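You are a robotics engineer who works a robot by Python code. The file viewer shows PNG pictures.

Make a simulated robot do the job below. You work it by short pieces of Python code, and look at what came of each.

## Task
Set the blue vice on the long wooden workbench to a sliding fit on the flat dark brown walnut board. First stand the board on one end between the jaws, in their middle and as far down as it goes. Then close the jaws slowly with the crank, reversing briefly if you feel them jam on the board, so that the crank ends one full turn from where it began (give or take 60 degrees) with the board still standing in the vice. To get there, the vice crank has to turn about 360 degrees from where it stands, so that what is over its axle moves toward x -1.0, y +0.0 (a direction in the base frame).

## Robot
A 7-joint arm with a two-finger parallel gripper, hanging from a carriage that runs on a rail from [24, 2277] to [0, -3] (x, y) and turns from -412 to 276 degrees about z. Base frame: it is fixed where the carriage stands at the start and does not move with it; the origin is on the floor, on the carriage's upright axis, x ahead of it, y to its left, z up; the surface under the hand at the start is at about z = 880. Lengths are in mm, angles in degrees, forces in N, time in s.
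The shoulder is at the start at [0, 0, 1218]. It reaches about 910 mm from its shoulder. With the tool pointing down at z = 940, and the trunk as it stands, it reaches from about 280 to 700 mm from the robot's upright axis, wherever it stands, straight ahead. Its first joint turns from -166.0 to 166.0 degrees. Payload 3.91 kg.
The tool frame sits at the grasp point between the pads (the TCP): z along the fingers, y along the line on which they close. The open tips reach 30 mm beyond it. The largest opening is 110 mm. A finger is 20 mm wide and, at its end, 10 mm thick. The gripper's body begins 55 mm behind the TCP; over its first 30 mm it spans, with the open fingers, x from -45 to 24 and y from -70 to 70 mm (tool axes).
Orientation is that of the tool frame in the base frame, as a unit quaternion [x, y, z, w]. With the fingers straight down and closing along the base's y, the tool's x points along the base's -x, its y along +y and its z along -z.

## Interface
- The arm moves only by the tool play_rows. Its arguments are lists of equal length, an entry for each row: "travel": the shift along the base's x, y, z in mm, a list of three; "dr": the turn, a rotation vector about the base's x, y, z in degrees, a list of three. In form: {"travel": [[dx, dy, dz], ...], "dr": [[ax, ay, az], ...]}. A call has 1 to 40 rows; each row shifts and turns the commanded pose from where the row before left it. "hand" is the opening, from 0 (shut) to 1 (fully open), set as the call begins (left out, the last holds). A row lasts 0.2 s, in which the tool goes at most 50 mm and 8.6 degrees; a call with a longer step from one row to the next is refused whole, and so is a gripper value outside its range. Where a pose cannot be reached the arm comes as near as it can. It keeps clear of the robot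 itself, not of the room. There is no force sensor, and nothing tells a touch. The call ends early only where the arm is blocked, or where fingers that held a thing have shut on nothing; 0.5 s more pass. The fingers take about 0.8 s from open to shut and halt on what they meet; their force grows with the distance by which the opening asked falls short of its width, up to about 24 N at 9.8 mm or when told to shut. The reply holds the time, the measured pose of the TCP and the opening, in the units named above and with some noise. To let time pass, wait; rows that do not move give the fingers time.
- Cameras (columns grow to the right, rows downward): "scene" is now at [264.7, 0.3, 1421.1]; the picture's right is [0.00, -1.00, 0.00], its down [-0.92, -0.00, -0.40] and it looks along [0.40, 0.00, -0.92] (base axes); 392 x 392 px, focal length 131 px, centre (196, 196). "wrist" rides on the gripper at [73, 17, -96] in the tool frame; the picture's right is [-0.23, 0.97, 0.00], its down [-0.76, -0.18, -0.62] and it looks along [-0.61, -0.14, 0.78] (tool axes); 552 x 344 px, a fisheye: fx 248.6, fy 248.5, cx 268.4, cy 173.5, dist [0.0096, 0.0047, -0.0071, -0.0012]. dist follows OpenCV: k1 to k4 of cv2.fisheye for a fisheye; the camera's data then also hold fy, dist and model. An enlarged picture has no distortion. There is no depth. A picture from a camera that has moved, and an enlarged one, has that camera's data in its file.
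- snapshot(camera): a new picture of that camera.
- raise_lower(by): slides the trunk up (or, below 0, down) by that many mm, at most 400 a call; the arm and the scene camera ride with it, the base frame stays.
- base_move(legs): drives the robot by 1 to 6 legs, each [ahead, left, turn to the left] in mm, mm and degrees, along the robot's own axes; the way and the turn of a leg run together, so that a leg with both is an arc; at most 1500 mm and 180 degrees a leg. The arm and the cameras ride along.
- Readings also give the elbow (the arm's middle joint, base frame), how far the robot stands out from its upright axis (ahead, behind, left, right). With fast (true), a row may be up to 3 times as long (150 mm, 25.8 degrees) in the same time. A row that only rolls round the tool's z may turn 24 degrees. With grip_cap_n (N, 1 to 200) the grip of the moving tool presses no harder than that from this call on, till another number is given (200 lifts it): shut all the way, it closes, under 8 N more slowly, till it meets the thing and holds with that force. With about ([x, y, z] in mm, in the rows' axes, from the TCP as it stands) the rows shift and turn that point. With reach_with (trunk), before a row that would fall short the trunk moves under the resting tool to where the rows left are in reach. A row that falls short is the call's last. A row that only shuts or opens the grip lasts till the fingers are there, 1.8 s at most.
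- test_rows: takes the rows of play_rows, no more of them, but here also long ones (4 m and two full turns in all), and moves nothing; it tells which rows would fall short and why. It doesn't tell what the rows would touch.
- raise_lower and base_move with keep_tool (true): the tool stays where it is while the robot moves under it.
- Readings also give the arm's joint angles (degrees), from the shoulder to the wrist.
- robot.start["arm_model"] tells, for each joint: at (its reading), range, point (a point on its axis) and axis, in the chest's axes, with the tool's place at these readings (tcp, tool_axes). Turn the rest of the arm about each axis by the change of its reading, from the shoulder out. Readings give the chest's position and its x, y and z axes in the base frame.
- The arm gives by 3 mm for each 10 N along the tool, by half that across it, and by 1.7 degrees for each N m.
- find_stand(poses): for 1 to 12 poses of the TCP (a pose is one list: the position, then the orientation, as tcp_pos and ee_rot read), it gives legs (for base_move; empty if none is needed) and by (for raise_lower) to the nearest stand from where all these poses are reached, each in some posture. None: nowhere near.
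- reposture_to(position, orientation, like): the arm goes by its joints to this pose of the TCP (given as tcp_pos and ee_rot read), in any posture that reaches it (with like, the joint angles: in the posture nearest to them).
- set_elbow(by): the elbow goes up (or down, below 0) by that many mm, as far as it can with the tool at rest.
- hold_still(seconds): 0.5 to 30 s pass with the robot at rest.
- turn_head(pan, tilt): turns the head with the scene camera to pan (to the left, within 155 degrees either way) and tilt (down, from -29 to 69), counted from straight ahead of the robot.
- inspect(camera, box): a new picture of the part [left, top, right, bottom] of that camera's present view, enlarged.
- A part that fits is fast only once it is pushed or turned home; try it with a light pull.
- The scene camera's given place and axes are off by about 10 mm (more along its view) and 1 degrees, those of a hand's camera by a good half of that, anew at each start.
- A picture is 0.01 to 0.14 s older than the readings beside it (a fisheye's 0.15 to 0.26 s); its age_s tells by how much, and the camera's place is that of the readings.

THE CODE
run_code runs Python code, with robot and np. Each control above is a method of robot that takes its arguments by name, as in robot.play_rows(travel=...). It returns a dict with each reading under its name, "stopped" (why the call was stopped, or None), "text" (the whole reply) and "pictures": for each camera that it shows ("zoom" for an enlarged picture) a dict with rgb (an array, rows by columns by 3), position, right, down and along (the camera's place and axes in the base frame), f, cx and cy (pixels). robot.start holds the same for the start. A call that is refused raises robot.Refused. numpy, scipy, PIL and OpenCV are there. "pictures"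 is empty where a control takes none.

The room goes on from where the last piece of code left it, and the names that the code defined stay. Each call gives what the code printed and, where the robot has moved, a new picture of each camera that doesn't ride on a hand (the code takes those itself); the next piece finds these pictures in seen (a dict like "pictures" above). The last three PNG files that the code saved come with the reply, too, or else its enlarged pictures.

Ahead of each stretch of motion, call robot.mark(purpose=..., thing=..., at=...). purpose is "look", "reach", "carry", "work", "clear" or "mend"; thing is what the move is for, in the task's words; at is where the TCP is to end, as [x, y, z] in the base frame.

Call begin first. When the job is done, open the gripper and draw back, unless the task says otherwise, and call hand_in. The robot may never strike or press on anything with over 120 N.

Request:
begin()

```text
The code runs in /workdir/runs/start0.
time_s: 0.0
tcp_pos: [423.8, -340.7, 1169.6]
ee_rot: [0.0, 1.0, 0.0, 0.0]
grip_width: 110.1
joint angles: [77.8, 89.2, -64.7, 85.4, 87.0, -115.2, 6.7]
elbow: [104.6, -339.7, 1226.3]
trunk travel left (down, up): [-140.0, 440.0]
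robot x, y, heading: [0.4, -1.9, -0.1]
stands out: [468.0, 94.0, 94.0, 420.0]
chest position: [-0.3, 0.1, 1216.8]
chest axes: [[1.0, 0.0, 0.0], [0.0, 1.0, 0.0], [0.0, 0.0, 1.0]]
head pan, tilt: [0.2, 66.6]
at 0 s; pictures: scene
```

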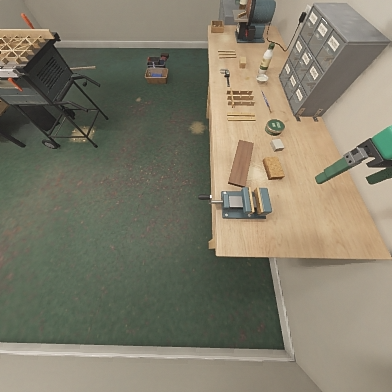

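```python
print(robot.start.keys())
print(robot.start['text'])
print(robot.start['arm_model'])
p=robot.start['pictures']['scene']
print({k:v for k,v in p.items() if k!='rgb'})
r=robot.inspect(camera='scene',box=[190,130,300,240])
print(r['text'])
z1=r['pictures']['zoom']
print({k:v for k,v in z1.items() if k!='rgb'},z1['rgb'].shape)
r=robot.inspect(camera='scene',box=[195,170,275,235])
z2=r['pictures']['zoom']
r=robot.snapshot(camera='wrist')
w0=r['pictures']['wrist']
print({k:v for k,v in w0.items() if k!='rgb'})
from PIL import Image
Image.fromarray(z1['rgb']).save('z1.png');Image.fromarray(z2['rgb']).save('z2.png');Image.fromarray(w0['rgb']).save('w0.png')
```

```text
dict_keys(['stopped', 'text', 'time_s', 'tcp_pos', 'ee_rot', 'grip_width', 'joint angles', 'elbow', 'trunk travel left (down, up)', 'robot x, y, heading', 'stands out', 'chest position', 'chest axes', 'head pan, tilt', 'pictures', 'arm_model'])
time_s: 0.0
tcp_pos: [423.8, -340.7, 1169.6]
ee_rot: [0.0, 1.0, 0.0, 0.0]
grip_width: 110.1
joint angles: [77.8, 89.2, -64.7, 85.4, 87.0, -115.2, 6.7]
elbow: [104.6, -339.7, 1226.3]
trunk travel left (down, up): [-140.0, 440.0]
robot x, y, heading: [0.4, -1.9, -0.1]
stands out: [468.0, 94.0, 94.0, 420.0]
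chest position: [-0.3, 0.1, 1216.8]
chest axes: [[1.0, 0.0, 0.0], [0.0, 1.0, 0.0], [0.0, 0.0, 1.0]]
head pan, tilt: [0.2, 66.6]
{'at': [77.8, 89.25, -64.68, 85.38, 86.99, -115.17, 6.73], 'range': [[-164.0, 164.0], [-66.0, 124.0], [-147.0, 147.0], [2.0, 147.0], [-164.0, 164.0], [-115.0, 115.0], [-172.0, 172.0]], 'point': [[0.0, 0.0, 102.8], [0.0, 0.0, 0.0], [22.5, -104.3, -1.4], [108.3, -340.6, 11.4], [212.6, -366.0, 56.5], [423.1, -341.1, 156.0], [423.1, -341.1, 86.0]], 'axis': [[0.0, 0.0, -1.0], [-0.9774, -0.2113, 0.0], [0.2113, -0.9773, -0.0131], [-0.4155, -0.1019, 0.9039], [0.8989, 0.1062, 0.4252], [0.1173, -0.9931, 0.0001], [-0.0001, -0.0001, -1.0]], 'slides': [False, False, False, False, False, False, False], 'tcp': [423.1, -341.1, -49.0], 'tool_axes': [[-1.0, -0.0002, 0.0001], [-0.0002, 1.0, -0.0001], [-0.0001, -0.0001, -1.0]]}
{'position': array([2.6470e+02, 3.0000e-01, 1.4211e+03]), 'right': array([ 0.004, -1.   ,  0.   ]), 'down': array([-0.9177, -0.0037, -0.3974]), 'along': array([ 0.3974,  0.0016, -0.9177]), 'f': 131.4, 'cx': 196.0, 'cy': 196.0, 'age_s': 0.052}
3.56 times; it has an f, cx and cy of its own
{'position': array([2.6470e+02, 3.0000e-01, 1.4211e+03]), 'right': array([ 0.004, -1.   ,  0.   ]), 'down': array([-0.9177, -0.0037, -0.3974]), 'along': array([ 0.3974,  0.0016, -0.9177]), 'f': 468.3, 'cx': 21.4, 'cy': 235.2, 'age_s': 0.052} (392, 392, 3)
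{'position': array([ 351.8, -324.1, 1264.5]), 'right': array([ 2.282e-01,  9.736e-01, -1.000e-04]), 'down': array([ 0.7609, -0.1782,  0.6239]), 'along': array([ 0.6074, -0.1425, -0.7815]), 'f': 248.6, 'cx': 268.4, 'cy': 173.5, 'fy': 248.5, 'dist': array([ 0.0096,  0.0047, -0.0071, -0.0012]), 'model': 'fisheye', 'age_s': 0.172}
at 0 s; pictures: z1.png, z2.png, w0.png
```

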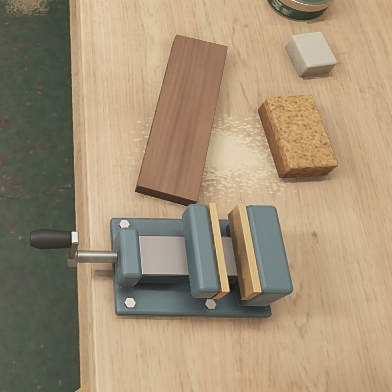

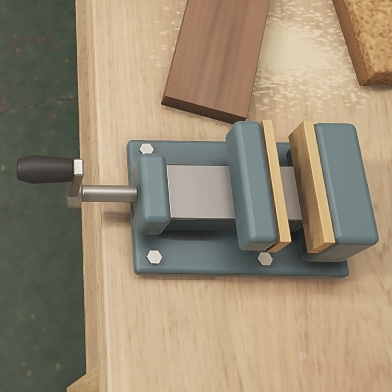

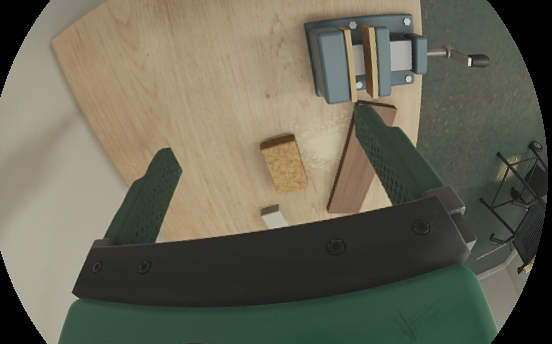

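```python
import cv2
from scipy.spatial.transform import Rotation as Rot
np.set_printoptions(precision=2,suppress=True)
def ray(p,u,v):
    if p.get('model')=='fisheye':
        K=np.array([[p['f'],0,p['cx']],[0,p['fy'],p['cy']],[0,0,1]])
        xy=cv2.fisheye.undistortPoints(np.array([[[u,v]]],float),K,np.array(p['dist']))[0,0]
    else:
        xy=((u-p['cx'])/p['f'],(v-p['cy'])/p.get('fy',p['f']))
    d=np.array(p['along'])+xy[0]*np.array(p['right'])+xy[1]*np.array(p['down'])
    return np.array(p['position'],float),d/np.linalg.norm(d)
def onz(p,u,v,z):
    o,d=ray(p,u,v); return o+d*(z-o[2])/d[2]
def onplane(p,u,v,pt,n):
    o,d=ray(p,u,v); return o+d*np.dot(np.array(pt)-o,n)/np.dot(d,n)
def tri(*obs):
    A=np.zeros((3,3));b=np.zeros(3);rs=[]
    for p,u,v in obs:
        o,d=ray(p,u,v);M=np.eye(3)-np.outer(d,d);A+=M;b+=M@o;rs.append((o,M))
    X=np.linalg.solve(A,b)
    return X,np.array([np.linalg.norm(M@(X-o)) for o,M in rs])
def proj(p,X):
    X=np.atleast_2d(np.array(X,float))-np.array(p['position'])
    c=np.stack([X@np.array(p['right']),X@np.array(p['down']),X@np.array(p['along'])],1)
    if p.get('model')=='fisheye':
        r=np.hypot(c[:,0],c[:,1]);th=np.arctan2(r,c[:,2]);k=p['dist']
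        td=th*(1+k[0]*th**2+k[1]*th**4+k[2]*th**6+k[3]*th**8)
        return np.stack([p['cx']+p['f']*td*c[:,0]/r,p['cy']+p['fy']*td*c[:,1]/r],1)
    return np.stack([p['cx']+p['f']*c[:,0]/c[:,2],p['cy']+p.get('fy',p['f'])*c[:,1]/c[:,2]],1)
def zoom(cam,box):
    return robot.inspect(camera=cam,box=[int(b) for b in box])['pictures']['zoom']
def save(p,name,s=2,grid=True,pts=None):
    im=cv2.resize(p['rgb'],None,fx=s,fy=s,interpolation=cv2.INTER_CUBIC)
    if grid:
        for x in range(0,p['rgb'].shape[1],50):
            cv2.line(im,(int(x*s),0),(int(x*s),8),(255,255,0),1);cv2.putText(im,str(x),(int(x*s)+2,18),0,0.4,(255,255,0),1)
        for y in range(50,p['rgb'].shape[0],50):
            cv2.line(im,(0,int(y*s)),(8,int(y*s)),(255,255,0),1);cv2.putText(im,str(y),(10,int(y*s)+4),0,0.4,(255,255,0),1)
    if pts is not None:
        for u,v in proj(p,pts):
            cv2.drawMarker(im,(int(round(u*s)),int(round(v*s))),(255,0,0),cv2.MARKER_CROSS,9,1)
    Image.fromarray(im).save(name)
def meta(p): return {k:v for k,v in p.items() if k!='rgb'}
sA=zoom('scene',[210,172,275,237]); sB=zoom('scene',[212,132,272,192])
wA=zoom('wrist',[290,0,500,131])
print(meta(sA),meta(sB),meta(wA),wA['rgb'].shape,sep='\n')
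save(sA,'a.png');save(sB,'b.png');save(wA,'c.png')
```

```text
{'position': array([ 264.7,    0.3, 1421.1]), 'right': array([ 0., -1.,  0.]), 'down': array([-0.92, -0.  , -0.4 ]), 'along': array([ 0.4 ,  0.  , -0.92]), 'f': 792.5, 'cx': -84.4, 'cy': 144.7, 'age_s': 0.052}
{'position': array([ 264.7,    0.3, 1421.1]), 'right': array([ 0., -1.,  0.]), 'down': array([-0.92, -0.  , -0.4 ]), 'along': array([ 0.4 ,  0.  , -0.92]), 'f': 858.5, 'cx': -104.5, 'cy': 418.1, 'age_s': 0.052}
{'position': array([ 351.8, -324.1, 1264.5]), 'right': array([ 0.23,  0.97, -0.  ]), 'down': array([ 0.76, -0.18,  0.62]), 'along': array([ 0.61, -0.14, -0.78]), 'f': 268.4, 'cx': -23.7, 'cy': 575.4, 'age_s': 0.172}
(552, 552, 3)
at 0 s; pictures: a.png, b.png, c.png
```

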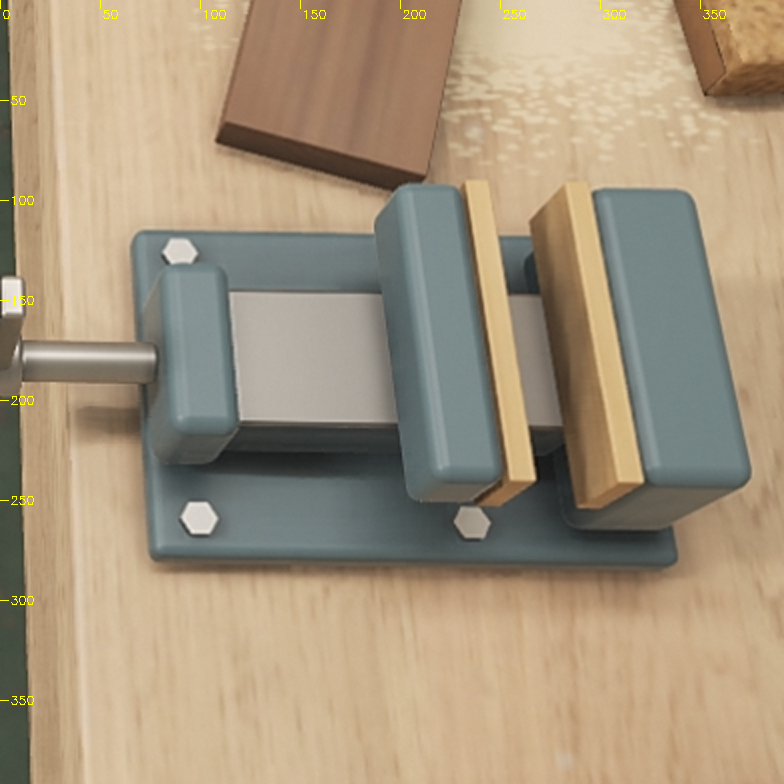

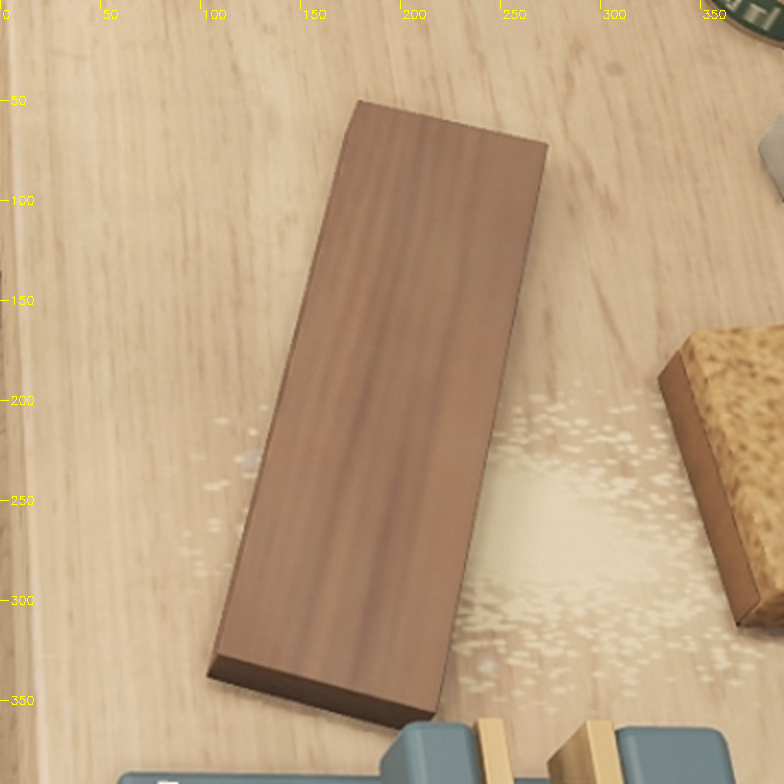

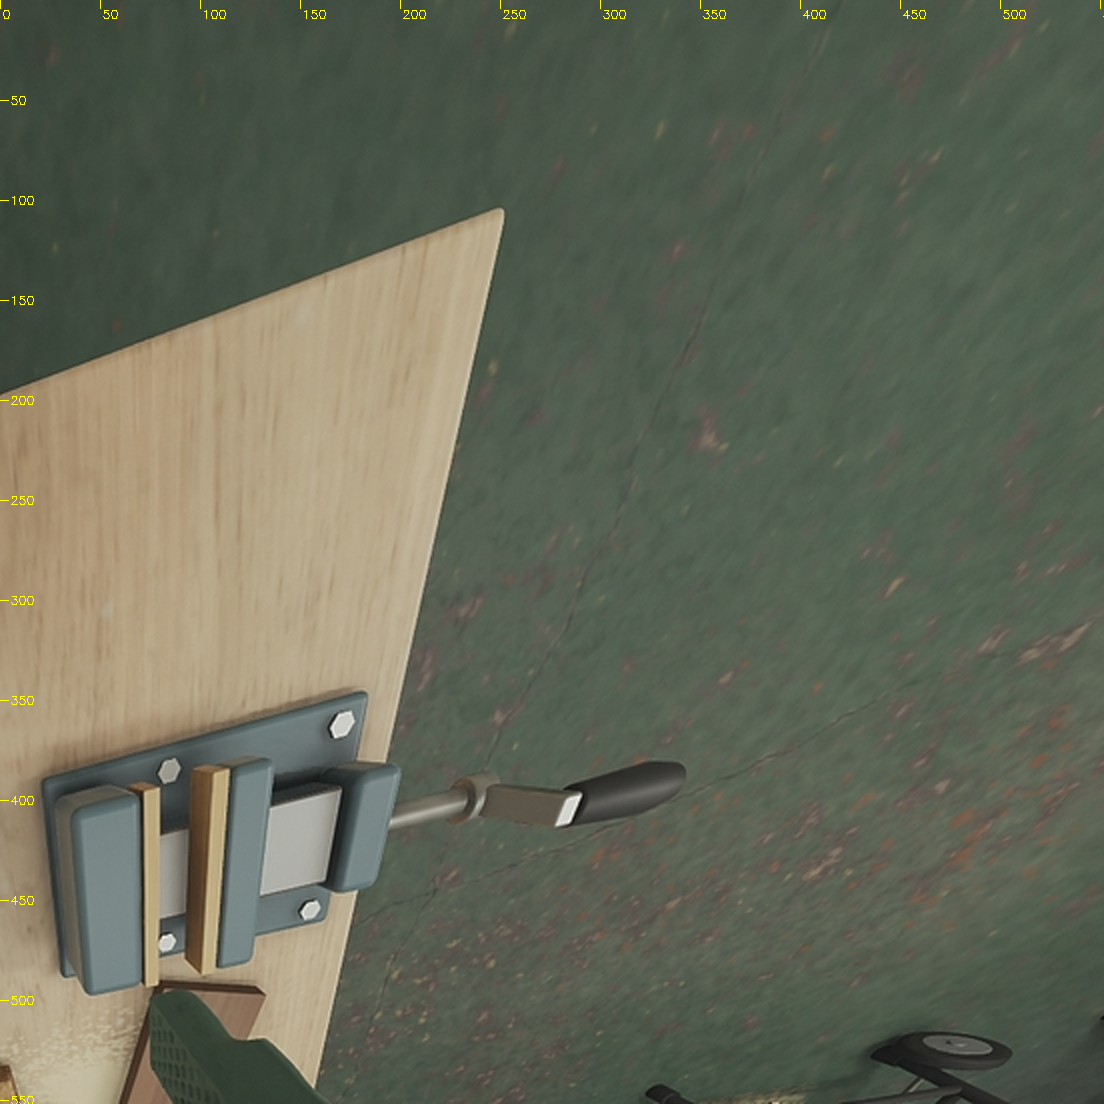

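```python
wB=zoom('wrist',[315,15,410,105]); wC=zoom('wrist',[420,35,495,80]); sC=zoom('scene',[192,175,242,225])
print(meta(wB),meta(wC),meta(sC),sep='\n')
save(wB,'a.png');save(wC,'b.png');save(sC,'c.png')
```

```text
{'position': array([ 351.8, -324.1, 1264.5]), 'right': array([ 0.23,  0.97, -0.  ]), 'down': array([ 0.76, -0.18,  0.62]), 'along': array([ 0.61, -0.14, -0.78]), 'f': 980.1, 'cx': -191.0, 'cy': 831.7, 'age_s': 0.172}
{'position': array([ 351.8, -324.1, 1264.5]), 'right': array([ 0.23,  0.97, -0.  ]), 'down': array([ 0.76, -0.18,  0.62]), 'along': array([ 0.61, -0.14, -0.78]), 'f': 691.3, 'cx': -509.0, 'cy': 757.1, 'age_s': 0.172}
{'position': array([ 264.7,    0.3, 1421.1]), 'right': array([ 0., -1.,  0.]), 'down': array([-0.92, -0.  , -0.4 ]), 'along': array([ 0.4 ,  0.  , -0.92]), 'f': 1030.2, 'cx': 31.4, 'cy': 164.6, 'age_s': 0.052}
at 0 s; pictures: a.png, b.png, c.png
```

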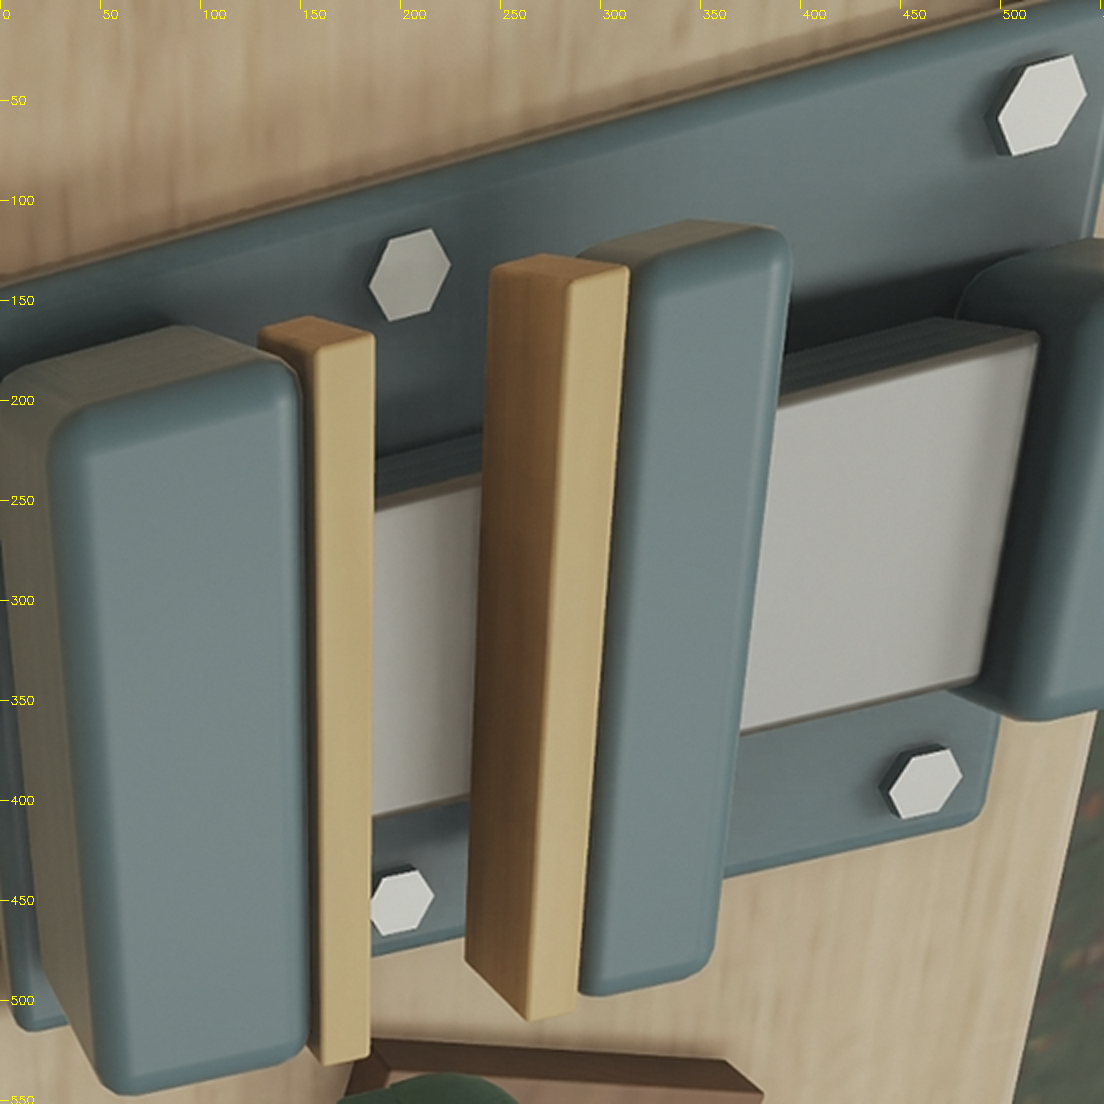

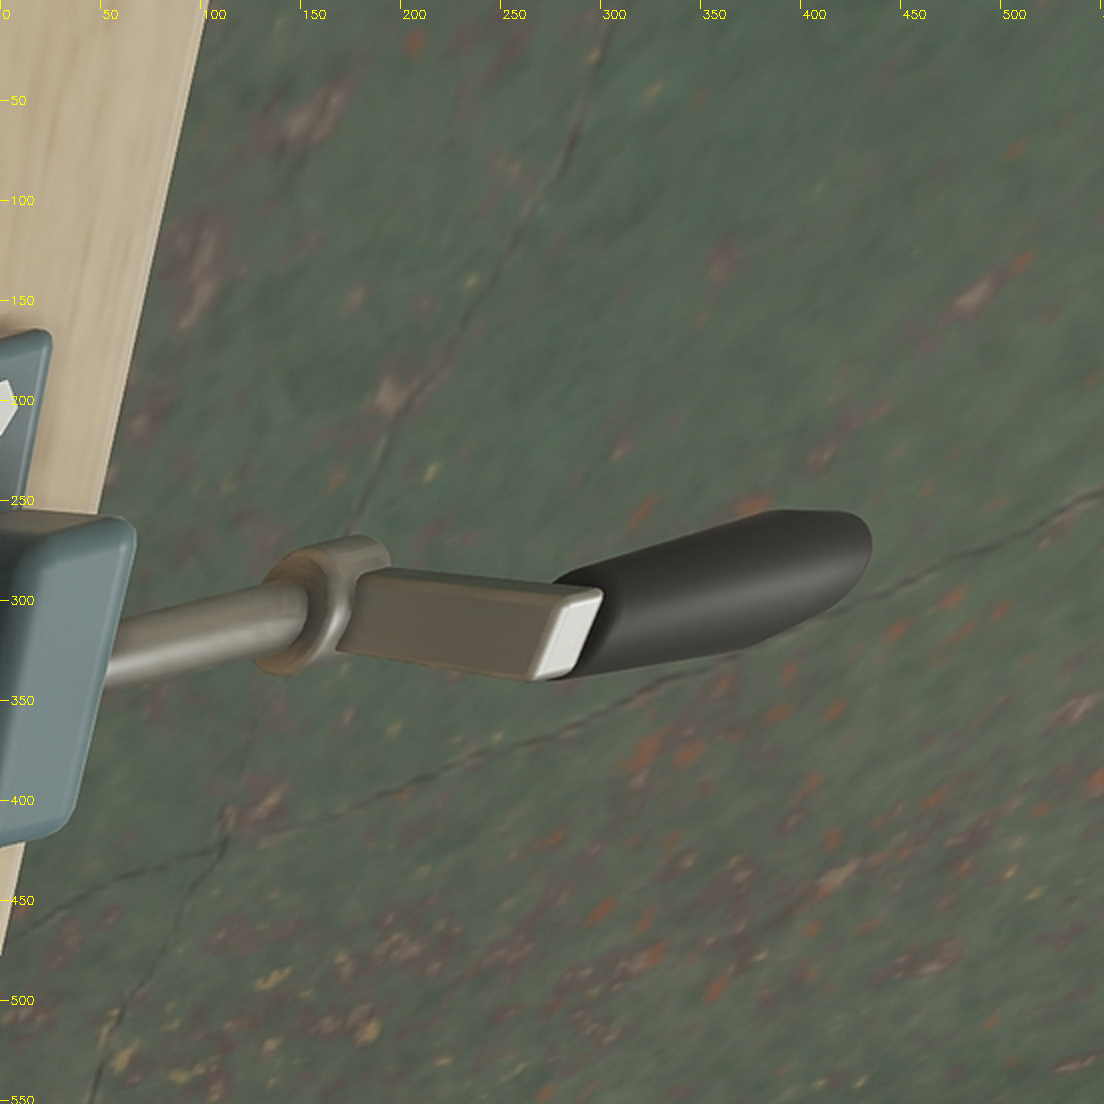

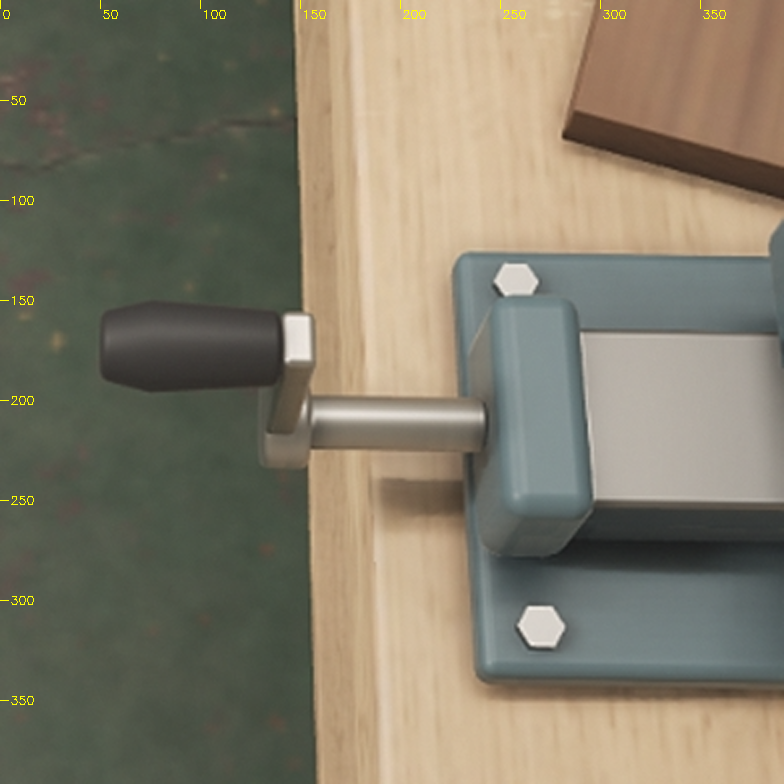

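```python
def T(p1,a,p2,b): return tri((p1,a[0]/2,a[1]/2),(p2,b[0]/2,b[1]/2))
pairs={
'bolt_nl':(sA,(199,518),wB,(1043,104)),
'bolt_fl':(sA,(180,250),wB,(925,782)),
'bolt_nr':(sA,(472,522),wB,(410,274)),
'mv_far_hy':(sA,(465,181),wB,(575,1012)),
'mv_far_ly':(sA,(487,181),wB,(527,1021)),
'mv_near_hy':(sA,(510,480),wB,(629,266)),
'mv_near_ly':(sA,(535,480),wB,(570,281)),
'fx_far_hy':(sA,(566,182),wB,(370,1056)),
'fx_far_ly':(sA,(588,182),wB,(322,1065)),
'fx_near_hy':(sA,(618,483),wB,(375,335)),
'fx_near_ly':(sA,(643,483),wB,(316,350)),
'sl_near':(sA,(240,424),wB,(1037,335)),
'sl_far':(sA,(230,291),wB,(978,680)),
'crank_top':(sC,(298,337),wC,(568,634)),
'board_nl_top':(sA,(224,123),wB,(764,1094)),
'board_nl_bot':(sA,(216,141),wB,(727,1060)),
}
for k,v in pairs.items(): print(k,*T(*v))
for k,a in dict(fl=(359,100),fr=(547,144),nl=(219,653),nr=(438,713)).items():
    print(k,onz(sB,a[0]/2,a[1]/2,900),onz(sB,a[0]/2,a[1]/2,905))
print(onz(sB,207/2,675/2,880))
wD=zoom('wrist',[315,90,415,220]);print(meta(wD));save(wD,'a.png')
```

```text
bolt_nl [ 402.69 -122.92  902.67] [3.36 3.36]
bolt_fl [ 498.61 -123.82  904.78] [5.08 5.08]
bolt_nr [ 401.48 -212.88  905.83] [2.74 2.74]
mv_far_hy [ 497.91 -203.8   963.21] [3.75 3.75]
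mv_far_ly [ 497.87 -210.96  963.09] [3.87 3.87]
mv_near_hy [ 399.5  -203.2   961.54] [2.58 2.58]
mv_near_ly [ 399.37 -210.51  961.98] [2.61 2.61]
fx_far_hy [ 496.89 -235.5   964.98] [3.64 3.64]
fx_far_ly [ 496.96 -242.76  964.62] [3.76 3.76]
fx_near_hy [ 398.92 -234.83  962.66] [2.05 2.05]
fx_near_ly [ 398.85 -242.24  962.82] [2.09 2.09]
sl_near [ 426.9  -132.7   928.85] [3.46 3.46]
sl_far [ 472.88 -133.18  930.76] [3.79 3.79]
crank_top [451.24 -54.57 974.64] [4.63 4.63]
board_nl_top [ 551.13 -144.11  904.77] [4.51 4.51]
board_nl_bot [ 550.91 -144.52  889.93] [5.22 5.22]
fl [ 817.11 -228.15  900.  ] [ 811.81 -225.96  905.  ]
fr [ 793.81 -300.47  900.  ] [ 788.73 -297.58  905.  ]
nl [ 560.18 -146.91  900.  ] [ 557.34 -145.5   905.  ]
nr [ 537.07 -219.44  900.  ] [ 534.45 -217.33  905.  ]
[ 562.5  -147.41  880.  ]
{'position': array([ 351.8, -324.1, 1264.5]), 'right': array([ 0.23,  0.97, -0.  ]), 'down': array([ 0.76, -0.18,  0.62]), 'along': array([ 0.61, -0.14, -0.78]), 'f': 903.3, 'cx': -124.5, 'cy': 358.1, 'age_s': 0.172}
at 0 s; pictures: a.png
```

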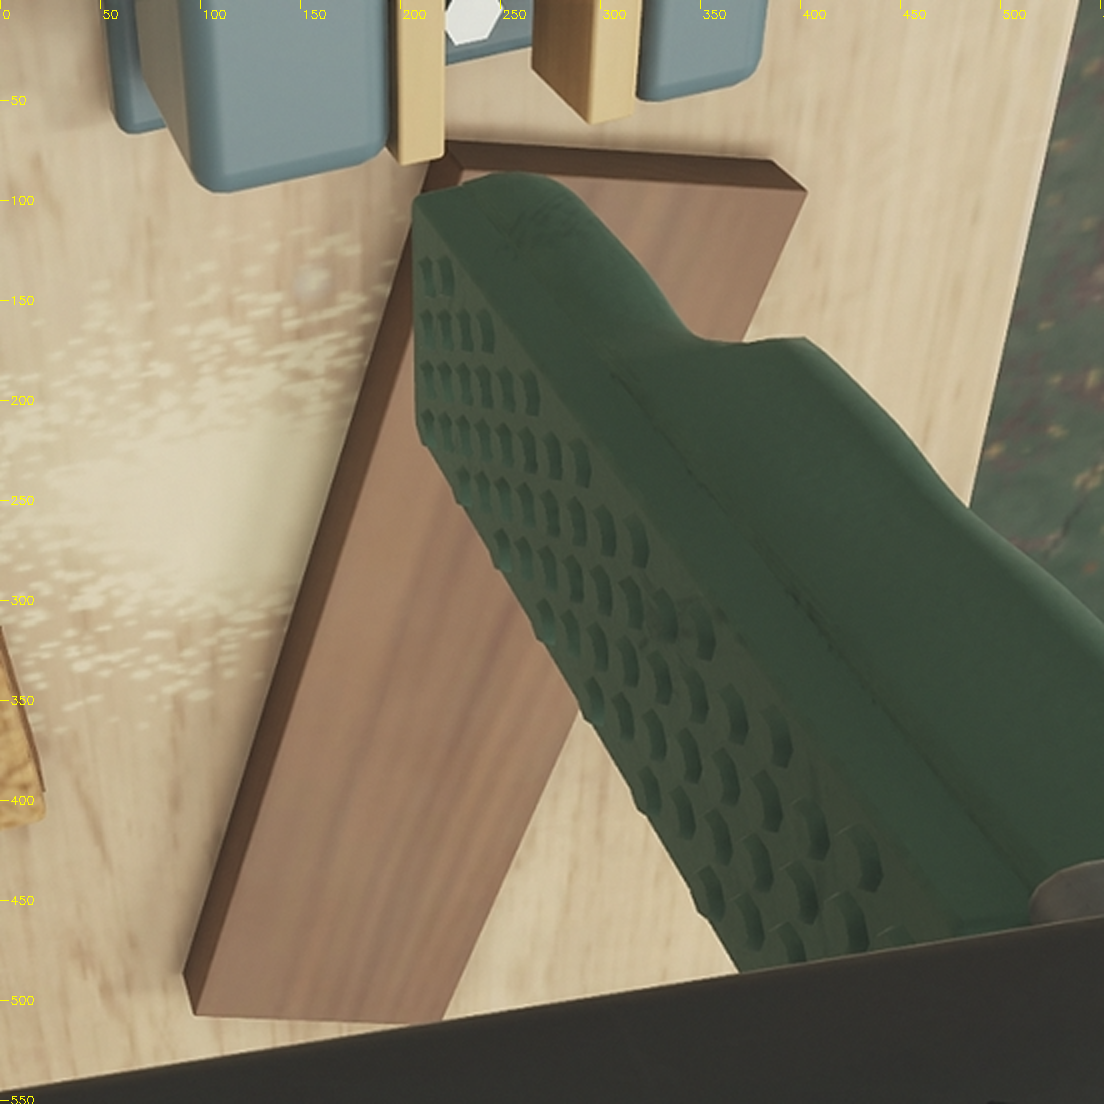

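```python
wF1=zoom('wrist',[95,135,205,245]); wF2=zoom('wrist',[345,95,455,205]); sF=zoom('scene',[305,120,392,207])
def toolpose(r): return np.array(r['tcp_pos'],float),Rot.from_quat(r['ee_rot']).as_matrix()
P0,R0=toolpose(robot.start)
tp=np.array([[x,y,z] for x in(-10,10) for y in (-55,55) for z in (30,0)])
W=P0+tp@R0.T
save(wF1,'a.png',pts=W);save(wF2,'b.png',pts=W);save(sF,'c.png',pts=W)
print(R0.T@(w0['position']-P0),[R0.T@w0[k] for k in('right','down','along')])
```

```text
[ 72.   16.6 -94.9] [array([-0.23,  0.97,  0.  ]), array([-0.76, -0.18, -0.62]), array([-0.61, -0.14,  0.78])]
at 0 s; pictures: a.png, b.png, c.png
```

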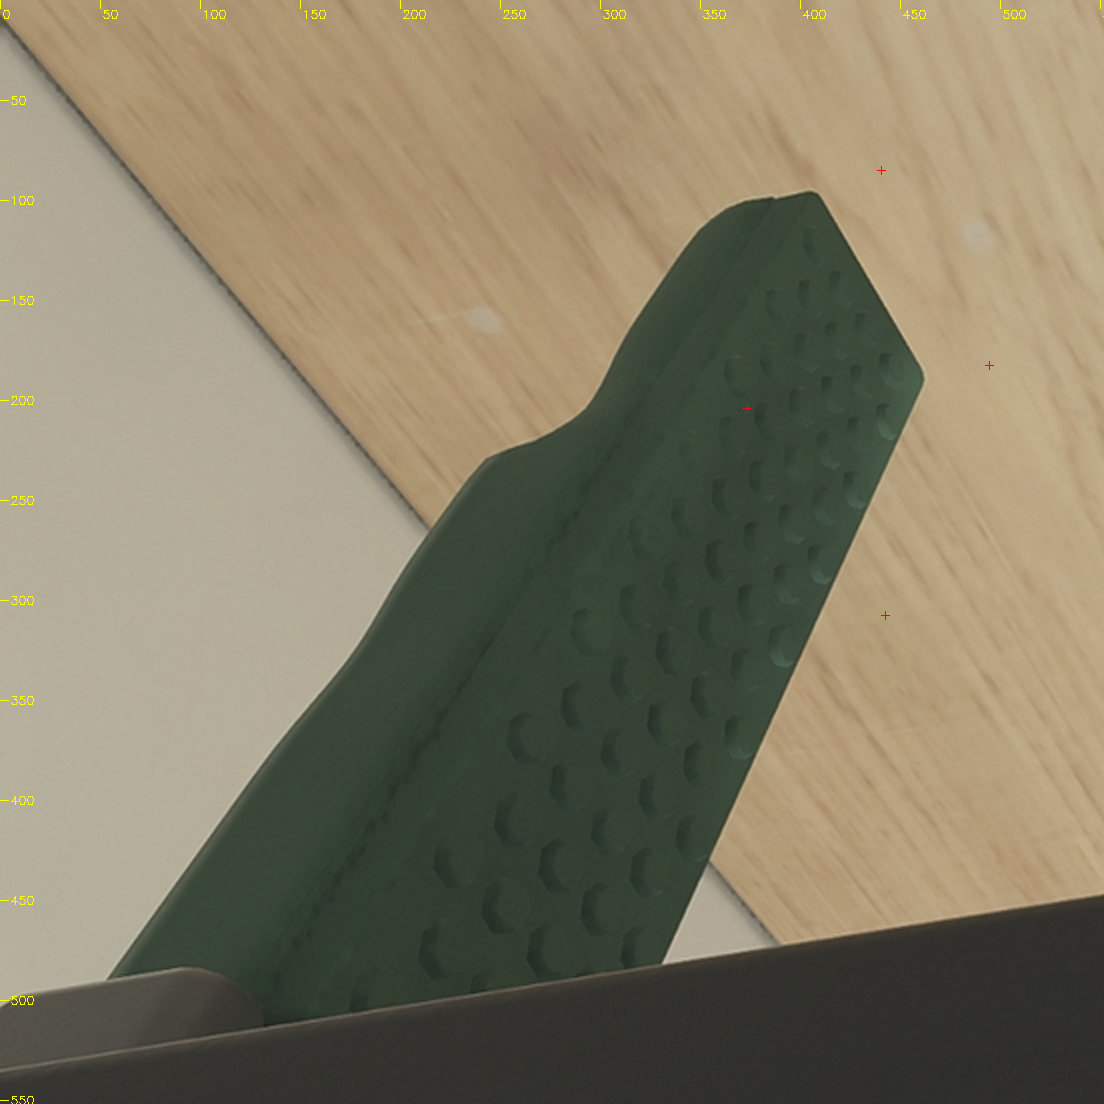

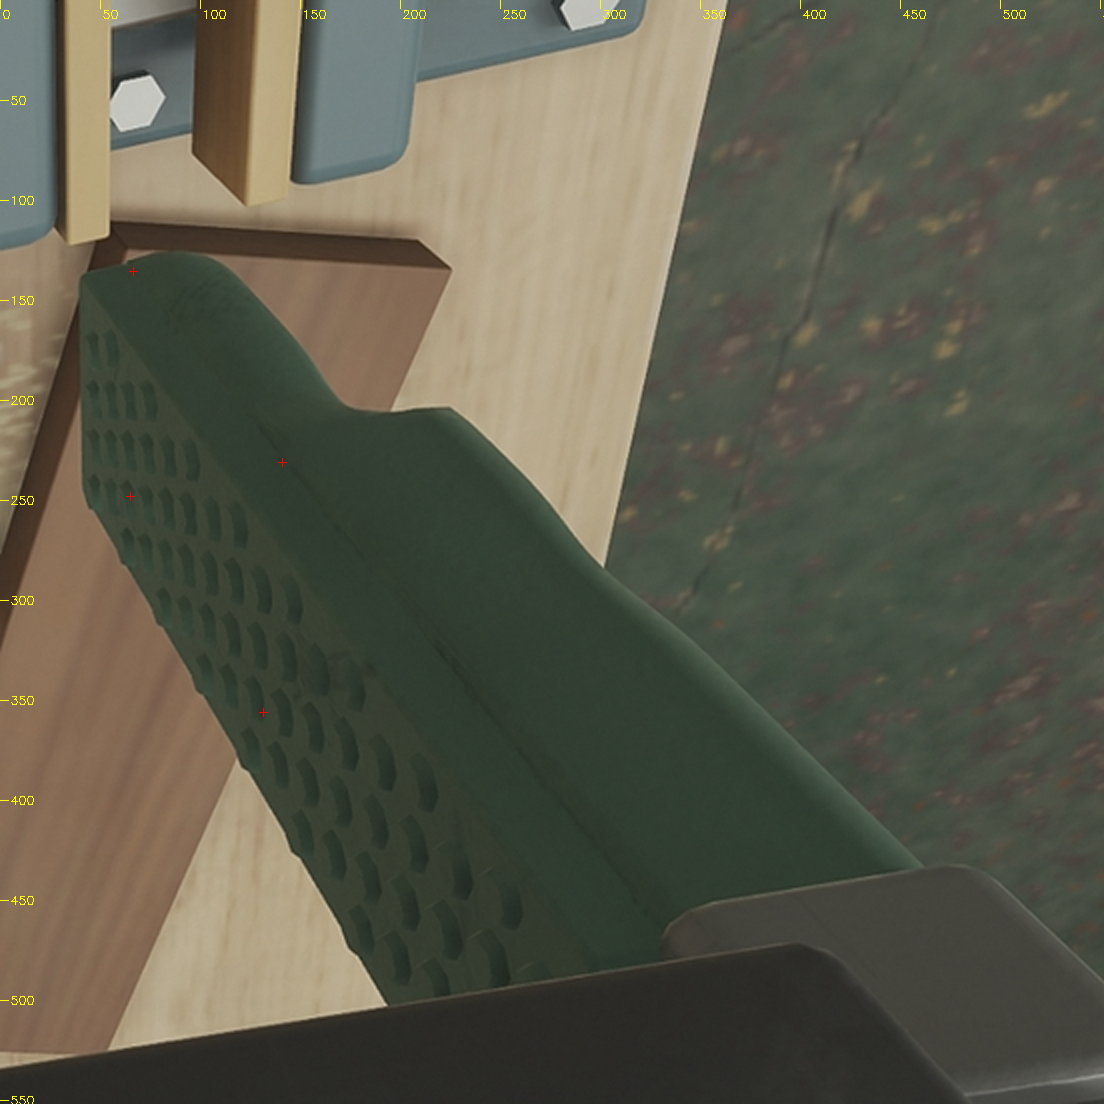

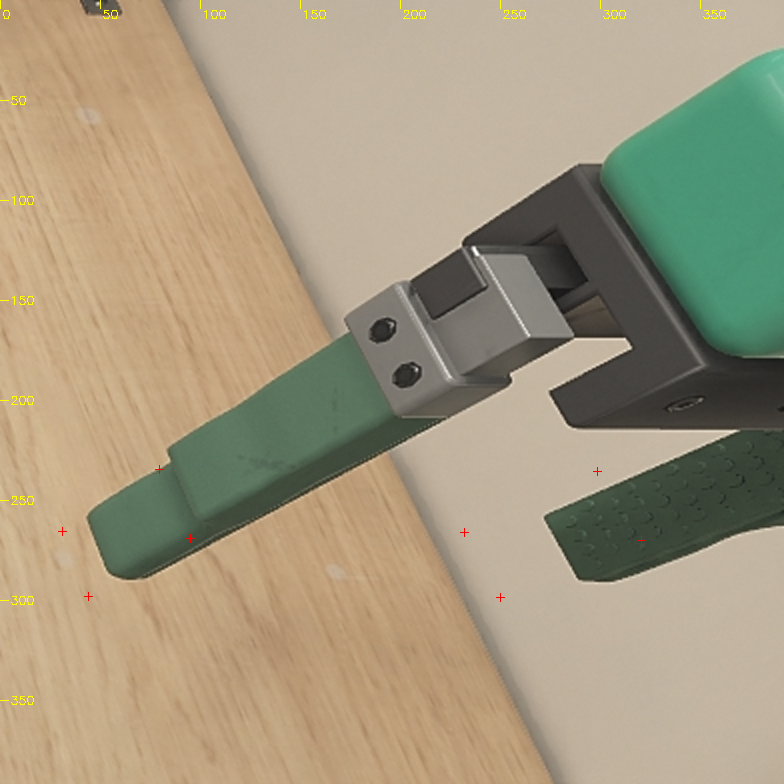

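```python
from scipy.optimize import least_squares
def corr(p,d):
    M=np.stack([p['right'],p['down'],p['along']],1)
    U,_,Vt=np.linalg.svd(M);M=U@Vt
    M2=M@Rot.from_rotvec(np.radians(d[3:])).as_matrix()
    q=dict(p);q['position']=np.array(p['position'])+M@np.array(d[:3]);q['right'],q['down'],q['along']=M2.T
    return q
G0=dict(zb=(882,5),vx=(448,50),vy=(-235,50),vpsi=(0,5),jw=(50,10),zj=(80,30),gap=(24,10),lt=(7.5,5),sw=(23,10),zs=(46,30),
        bx=(48,10),by1=(112,30),by2=(22,30),bz=(18,10),sy=(102,20),
        ox=(675,50),oy=(-222,50),opsi=(-17,10),L=(260,50),Wd=(75,20),Th=(18,10),fw=(10,0.5),fz=(30,0.7),fy=(55,0.4),zl=(50,30))
def V(g,x,y,z):
    c,s=np.cos(np.radians(g['vpsi'])),np.sin(np.radians(g['vpsi']))
    return np.array([g['vx']+c*x-s*y,g['vy']+s*x+c*y,g['zb']+z])
def B(g,a,b,t):
    c,s=np.cos(np.radians(g['opsi'])),np.sin(np.radians(g['opsi']));x=a*g['L']/2;y=b*g['Wd']/2
    return np.array([g['ox']+c*x-s*y,g['oy']+s*x+c*y,g['zb']+t*g['Th']])
PT={
'bolt_nl':lambda g:V(g,-g['bx'],g['by1'],g['bz']),'bolt_fl':lambda g:V(g,g['bx'],g['by1'],g['bz']),
'bolt_nr':lambda g:V(g,-g['bx'],g['by2'],g['bz']),'bolt_fr':lambda g:V(g,g['bx'],g['by2'],g['bz']),
'mv_far_hy':lambda g:V(g,g['jw'],g['gap']+g['lt'],g['zj']),'mv_far_ly':lambda g:V(g,g['jw'],g['gap'],g['zj']),
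'mv_near_hy':lambda g:V(g,-g['jw'],g['gap']+g['lt'],g['zj']),'mv_near_ly':lambda g:V(g,-g['jw'],g['gap'],g['zj']),
'fx_far_hy':lambda g:V(g,g['jw'],0,g['zj']),'fx_far_ly':lambda g:V(g,g['jw'],-g['lt'],g['zj']),
'fx_near_hy':lambda g:V(g,-g['jw'],0,g['zj']),'fx_near_ly':lambda g:V(g,-g['jw'],-g['lt'],g['zj']),
'mv_far_bot':lambda g:V(g,g['jw'],g['gap'],g['zl']),'mv_near_bot':lambda g:V(g,-g['jw'],g['gap'],g['zl']),
'fx_far_bot':lambda g:V(g,g['jw'],0,g['zl']),'fx_near_bot':lambda g:V(g,-g['jw'],0,g['zl']),
'sl_near':lambda g:V(g,-g['sw'],g['sy'],g['zs']),'sl_far':lambda g:V(g,g['sw'],g['sy'],g['zs']),
}
for n,a in(('n',-1),('f',1)):
    for m,b in(('l',1),('r',-1)):
        for t,tt in(('top',1),('bot',0)):
            PT[f'board_{n}{m}_{t}']=lambda g,a=a,b=b,tt=tt:B(g,a,b,tt)
for n,a in(('p',1),('m',-1)):
    for m,b in(('p',1),('m',-1)):
        PT[f'fin_{n}{m}']=lambda g,a=a,b=b:P0+R0@np.array([a*g['fw'],b*g['fy'],g['fz']])
OBS=[]
def add(cam,p,name,uv,sig=1.0,pose=0): OBS.append((cam,p,name,np.array(uv)/2,sig,pose))
for k,v in pairs.items():
    if k in PT:
        if k!='sl_far': add('s',v[0],k,v[1])
        add('w',v[2],k,v[3],1.5)
add('w',wB,'bolt_fr',(402,902));add('w',wB,'mv_far_bot',(465,960),1.5);add('w',wB,'mv_near_bot',(491,268),1.5)
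add('s',sA,'fx_far_bot',(530,220));add('s',sA,'fx_near_bot',(578,508))
for k,uv in dict(nl_top=(807,190),nl_bot=(773,160),nr_top=(464,169),fr_top=(196,1014),fr_bot=(183,971),fl_top=(440,1024)).items(): add('w',wD,'board_'+k,uv)
for k,uv in dict(fl_top=(359,100),fr_top=(547,144),nl_top=(219,653),nr_top=(438,713),nl_bot=(207,675)).items(): add('s',sB,'board_'+k,uv)
add('w',wF1,'fin_pm',(817,190),3);add('w',wF1,'fin_mm',(926,378),3);add('w',wF2,'fin_pp',(79,277),3);add('w',wF2,'fin_mp',(84,497),3)
add('s',sF,'fin_mm',(544,517),1.5);add('s',sF,'fin_pm',(580,580),1.5)
def BA(verbose=True):
    keys=list(G0);n=len(keys)
    poses=sorted({(o[0],o[5]) for o in OBS});pi={k:i for i,k in enumerate(poses)}
    def un(x): return dict(zip(keys,x[:n])),x[n:n+6],x[n+6:n+12],x[n+12:].reshape(-1,6)
    def res(x):
        g,ds,dw,dp=un(x);r=[];cache={}
        for cam,p,name,uv,sig,pose in OBS:
            if id(p) not in cache: cache[id(p)]=corr(p,(ds if cam=='s' else dw)+dp[pi[(cam,pose)]])
            r+=list((proj(cache[id(p)],PT[name](g))[0]-uv)/sig)
        r+=[(g[k]-G0[k][0])/G0[k][1] for k in keys]
        r+=list(ds/np.array([7,7,12,.8,.8,.8]))+list(dw/np.array([4,4,7,.5,.5,.5]))
        r+=list((dp/np.array([.4,.4,.4,.06,.06,.06])).ravel())
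        return np.array(r)
    x0=np.r_[[G0[k][0] for k in keys],np.zeros(12+6*len(poses))]
    s=least_squares(res,x0,loss='soft_l1',f_scale=2)
    sd=np.sqrt(np.diag(np.linalg.inv(s.jac.T@s.jac)))
    g,ds,dw,dp=un(s.x)
    if verbose:
        print(', '.join(f'{k}={g[k]:.1f}±{e:.1f}' for k,e in zip(keys,sd)));print('ds',ds,sd[n:n+6],'dw',dw,sd[n+6:n+12]);print(dp)
        r=res(s.x)
        print('rms',np.sqrt(np.mean(r[:2*len(OBS)]**2)),[(o[0],o[5],o[2],r[2*i:2*i+2]) for i,o in enumerate(OBS) if np.abs(r[2*i:2*i+2]).max()>1.8])
    return g,ds,dw
g,ds,dw=BA()
```

```text
zb=883.0±3.6, vx=448.3±1.1, vy=-228.4±1.3, vpsi=-0.4±0.2, jw=49.5±0.5, zj=72.8±1.3, gap=24.6±0.4, lt=7.3±0.2, sw=23.2±0.3, zs=42.2±1.2, bx=47.8±0.5, by1=111.6±1.3, by2=22.4±0.5, bz=16.8±1.0, sy=102.4±1.2, ox=662.0±3.1, oy=-210.6±2.0, opsi=-17.1±0.2, L=257.5±2.6, Wd=73.7±0.8, Th=16.6±0.6, fw=9.7±0.2, fz=30.0±0.7, fy=55.1±0.4, zl=44.3±1.2
ds [-1.02  0.24 11.24 -0.82 -0.36 -0.3 ] [3.88 2.45 3.66 0.24 0.32 0.25] dw [ 4.1  -0.48  1.39  0.19  0.09  0.4 ] [0.92 0.77 1.29 0.18 0.28 0.21]
[[-0.    0.    0.01 -0.   -0.   -0.  ]
 [ 0.04 -0.    0.    0.    0.    0.01]]
rms 0.3602623808315549 []
at 0 s; pictures: none, as the robot has not moved
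```

```python
cs=lambda p:corr(p,ds); cw=lambda p:corr(p,dw)
print('arm top',T(cs(sC),(298,337),cw(wC),(568,634)))
def lineplane(p,a,b):
    o,d1=ray(p,a[0]/2,a[1]/2);_,d2=ray(p,b[0]/2,b[1]/2);n=np.cross(d1,d2);return o,n/np.linalg.norm(n)
def midplane(p,e1,e2):
    o,n1=lineplane(p,*e1);_,n2=lineplane(p,*e2);n=n1+n2;return o,n/np.linalg.norm(n)
o,n=midplane(cw(wC),((119,620),(285,581)),((104,688),(280,648)))
for uv in((310,421.5),(485,425),(262,421)): print('axle',onplane(cs(sC),uv[0]/2,uv[1]/2,o,n))
o,n=midplane(cw(wC),((570,571),(775,510)),((560,680),(750,648)))
for uv in((101,345),(153,346),(283,349)): print('knob',onplane(cs(sC),uv[0]/2,uv[1]/2,o,n))
print('knob fat',T(cs(sC),(153,346),cw(wC),(762,579)))
for uv in((153,301),(153,391),(280,311),(280,386),(103,313),(103,379)): print(onz(cs(sC),uv[0]/2,uv[1]/2,960))
print('bench edge',onz(cs(sC),345/2,150/2,g['zb']),onz(cs(sC),378/2,600/2,g['zb']),onz(cw(wC),200/2,20/2,g['zb']),onz(cw(wC),100/2,500/2,g['zb']))
AM=robot.start['arm_model'];QA=np.array(AM['at']);PA=np.array(AM['point']);XA=np.array(AM['axis']);XA/=np.linalg.norm(XA,axis=1)[:,None];RG=np.array(AM['range'])
def fk(q):
    R=np.eye(3);t=np.zeros(3);pts=[]
    for i in range(7):
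        pts.append(R@PA[i]+t)
        Ri=Rot.from_rotvec(XA[i]*np.radians(q[i]-QA[i])).as_matrix()
        t=t+R@(PA[i]-Ri@PA[i]);R=R@Ri
    return R@np.array(AM['tcp'])+t,R@np.array(AM['tool_axes']).T,np.array(pts)
print(fk(np.zeros(7)))
def Rz(a): return Rot.from_euler('z',a,degrees=True).as_matrix()
def Ry(a): return Rot.from_euler('y',a,degrees=True).as_matrix()
def Rx(a): return Rot.from_euler('x',a,degrees=True).as_matrix()
RD=np.diag([-1.,1,-1])
def quat(R): return list(Rot.from_matrix(R).as_quat())
for al in(0,15,25):
    Rp=Rz(g['opsi'])@Ry(-al)@RD; Rl=Rx(-(90-al))@Rz(90)@RD
    pp=np.array([g['ox'],g['oy'],g['zb']+8])-Rp[:,2]*24
    pl=V(g,0,12,g['zs']+135)-Rl[:,2]*24
    print(al,pp,pl,Rl[:,2],Rl[:,0])
    print(robot.find_stand(poses=[list(pp)+quat(Rp)])['text'])
    print(robot.find_stand(poses=[list(pp)+quat(Rp),list(pl)+quat(Rl)])['text'])
```

```text
arm top (array([449.54, -49.1 , 972.47]), array([0.35, 0.35]))
axle [449.01 -57.59 918.51]
axle [ 447.21 -101.17  922.07]
axle [449.82 -45.62 916.34]
knob [450.5   -3.9  965.08]
knob [450.36 -16.04 965.1 ]
knob [450.43 -46.48 963.78]
knob fat (array([448.97, -15.89, 968.71]), array([0.08, 0.08]))
[464.01 -16.3  960.  ]
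[441.06 -16.17 960.  ]
[461.71 -46.47 960.  ]
[442.61 -45.91 960.  ]
[460.78  -4.4  960.  ]
[443.96  -4.46 960.  ]
bench edge [545.18 -74.79 883.02] [412.26 -77.96 883.02] [349.88 -79.89 883.02] [425.47 -79.46 883.02]
(array([  -0.04,   -0.04, -905.  ]), array([[-1., -0., -0.],
       [-0.,  1., -0.],
       [ 0., -0., -1.]]), array([[   0.  ,    0.  ,  102.8 ],
       [   0.  ,    0.  ,    0.  ],
       [  -0.  ,   -0.05, -106.71],
       [  37.53,   -0.05, -355.61],
       [   0.01,   -0.07, -465.84],
       [  -0.06,   -0.06, -700.  ],
       [  -0.06,   -0.05, -770.  ]]))
0 [ 662.   -210.62  915.02] [ 448.37 -192.41 1060.22] [ 0. -1. -0.] [-0. -0.  1.]
legs: None
by: None
legs: None
by: None
15 [ 656.06 -208.8   914.21] [ 448.37 -193.23 1066.43] [ 0.   -0.97 -0.26] [-0.   -0.26  0.97]
legs: []
by: -100.0
legs: []
by: -100.0
25 [ 652.3  -207.64  912.77] [ 448.37 -194.66 1070.36] [ 0.   -0.91 -0.42] [-0.   -0.42  0.91]
legs: []
by: -100.0
legs: []
by: -100.0
at 0 s; pictures: scene
```

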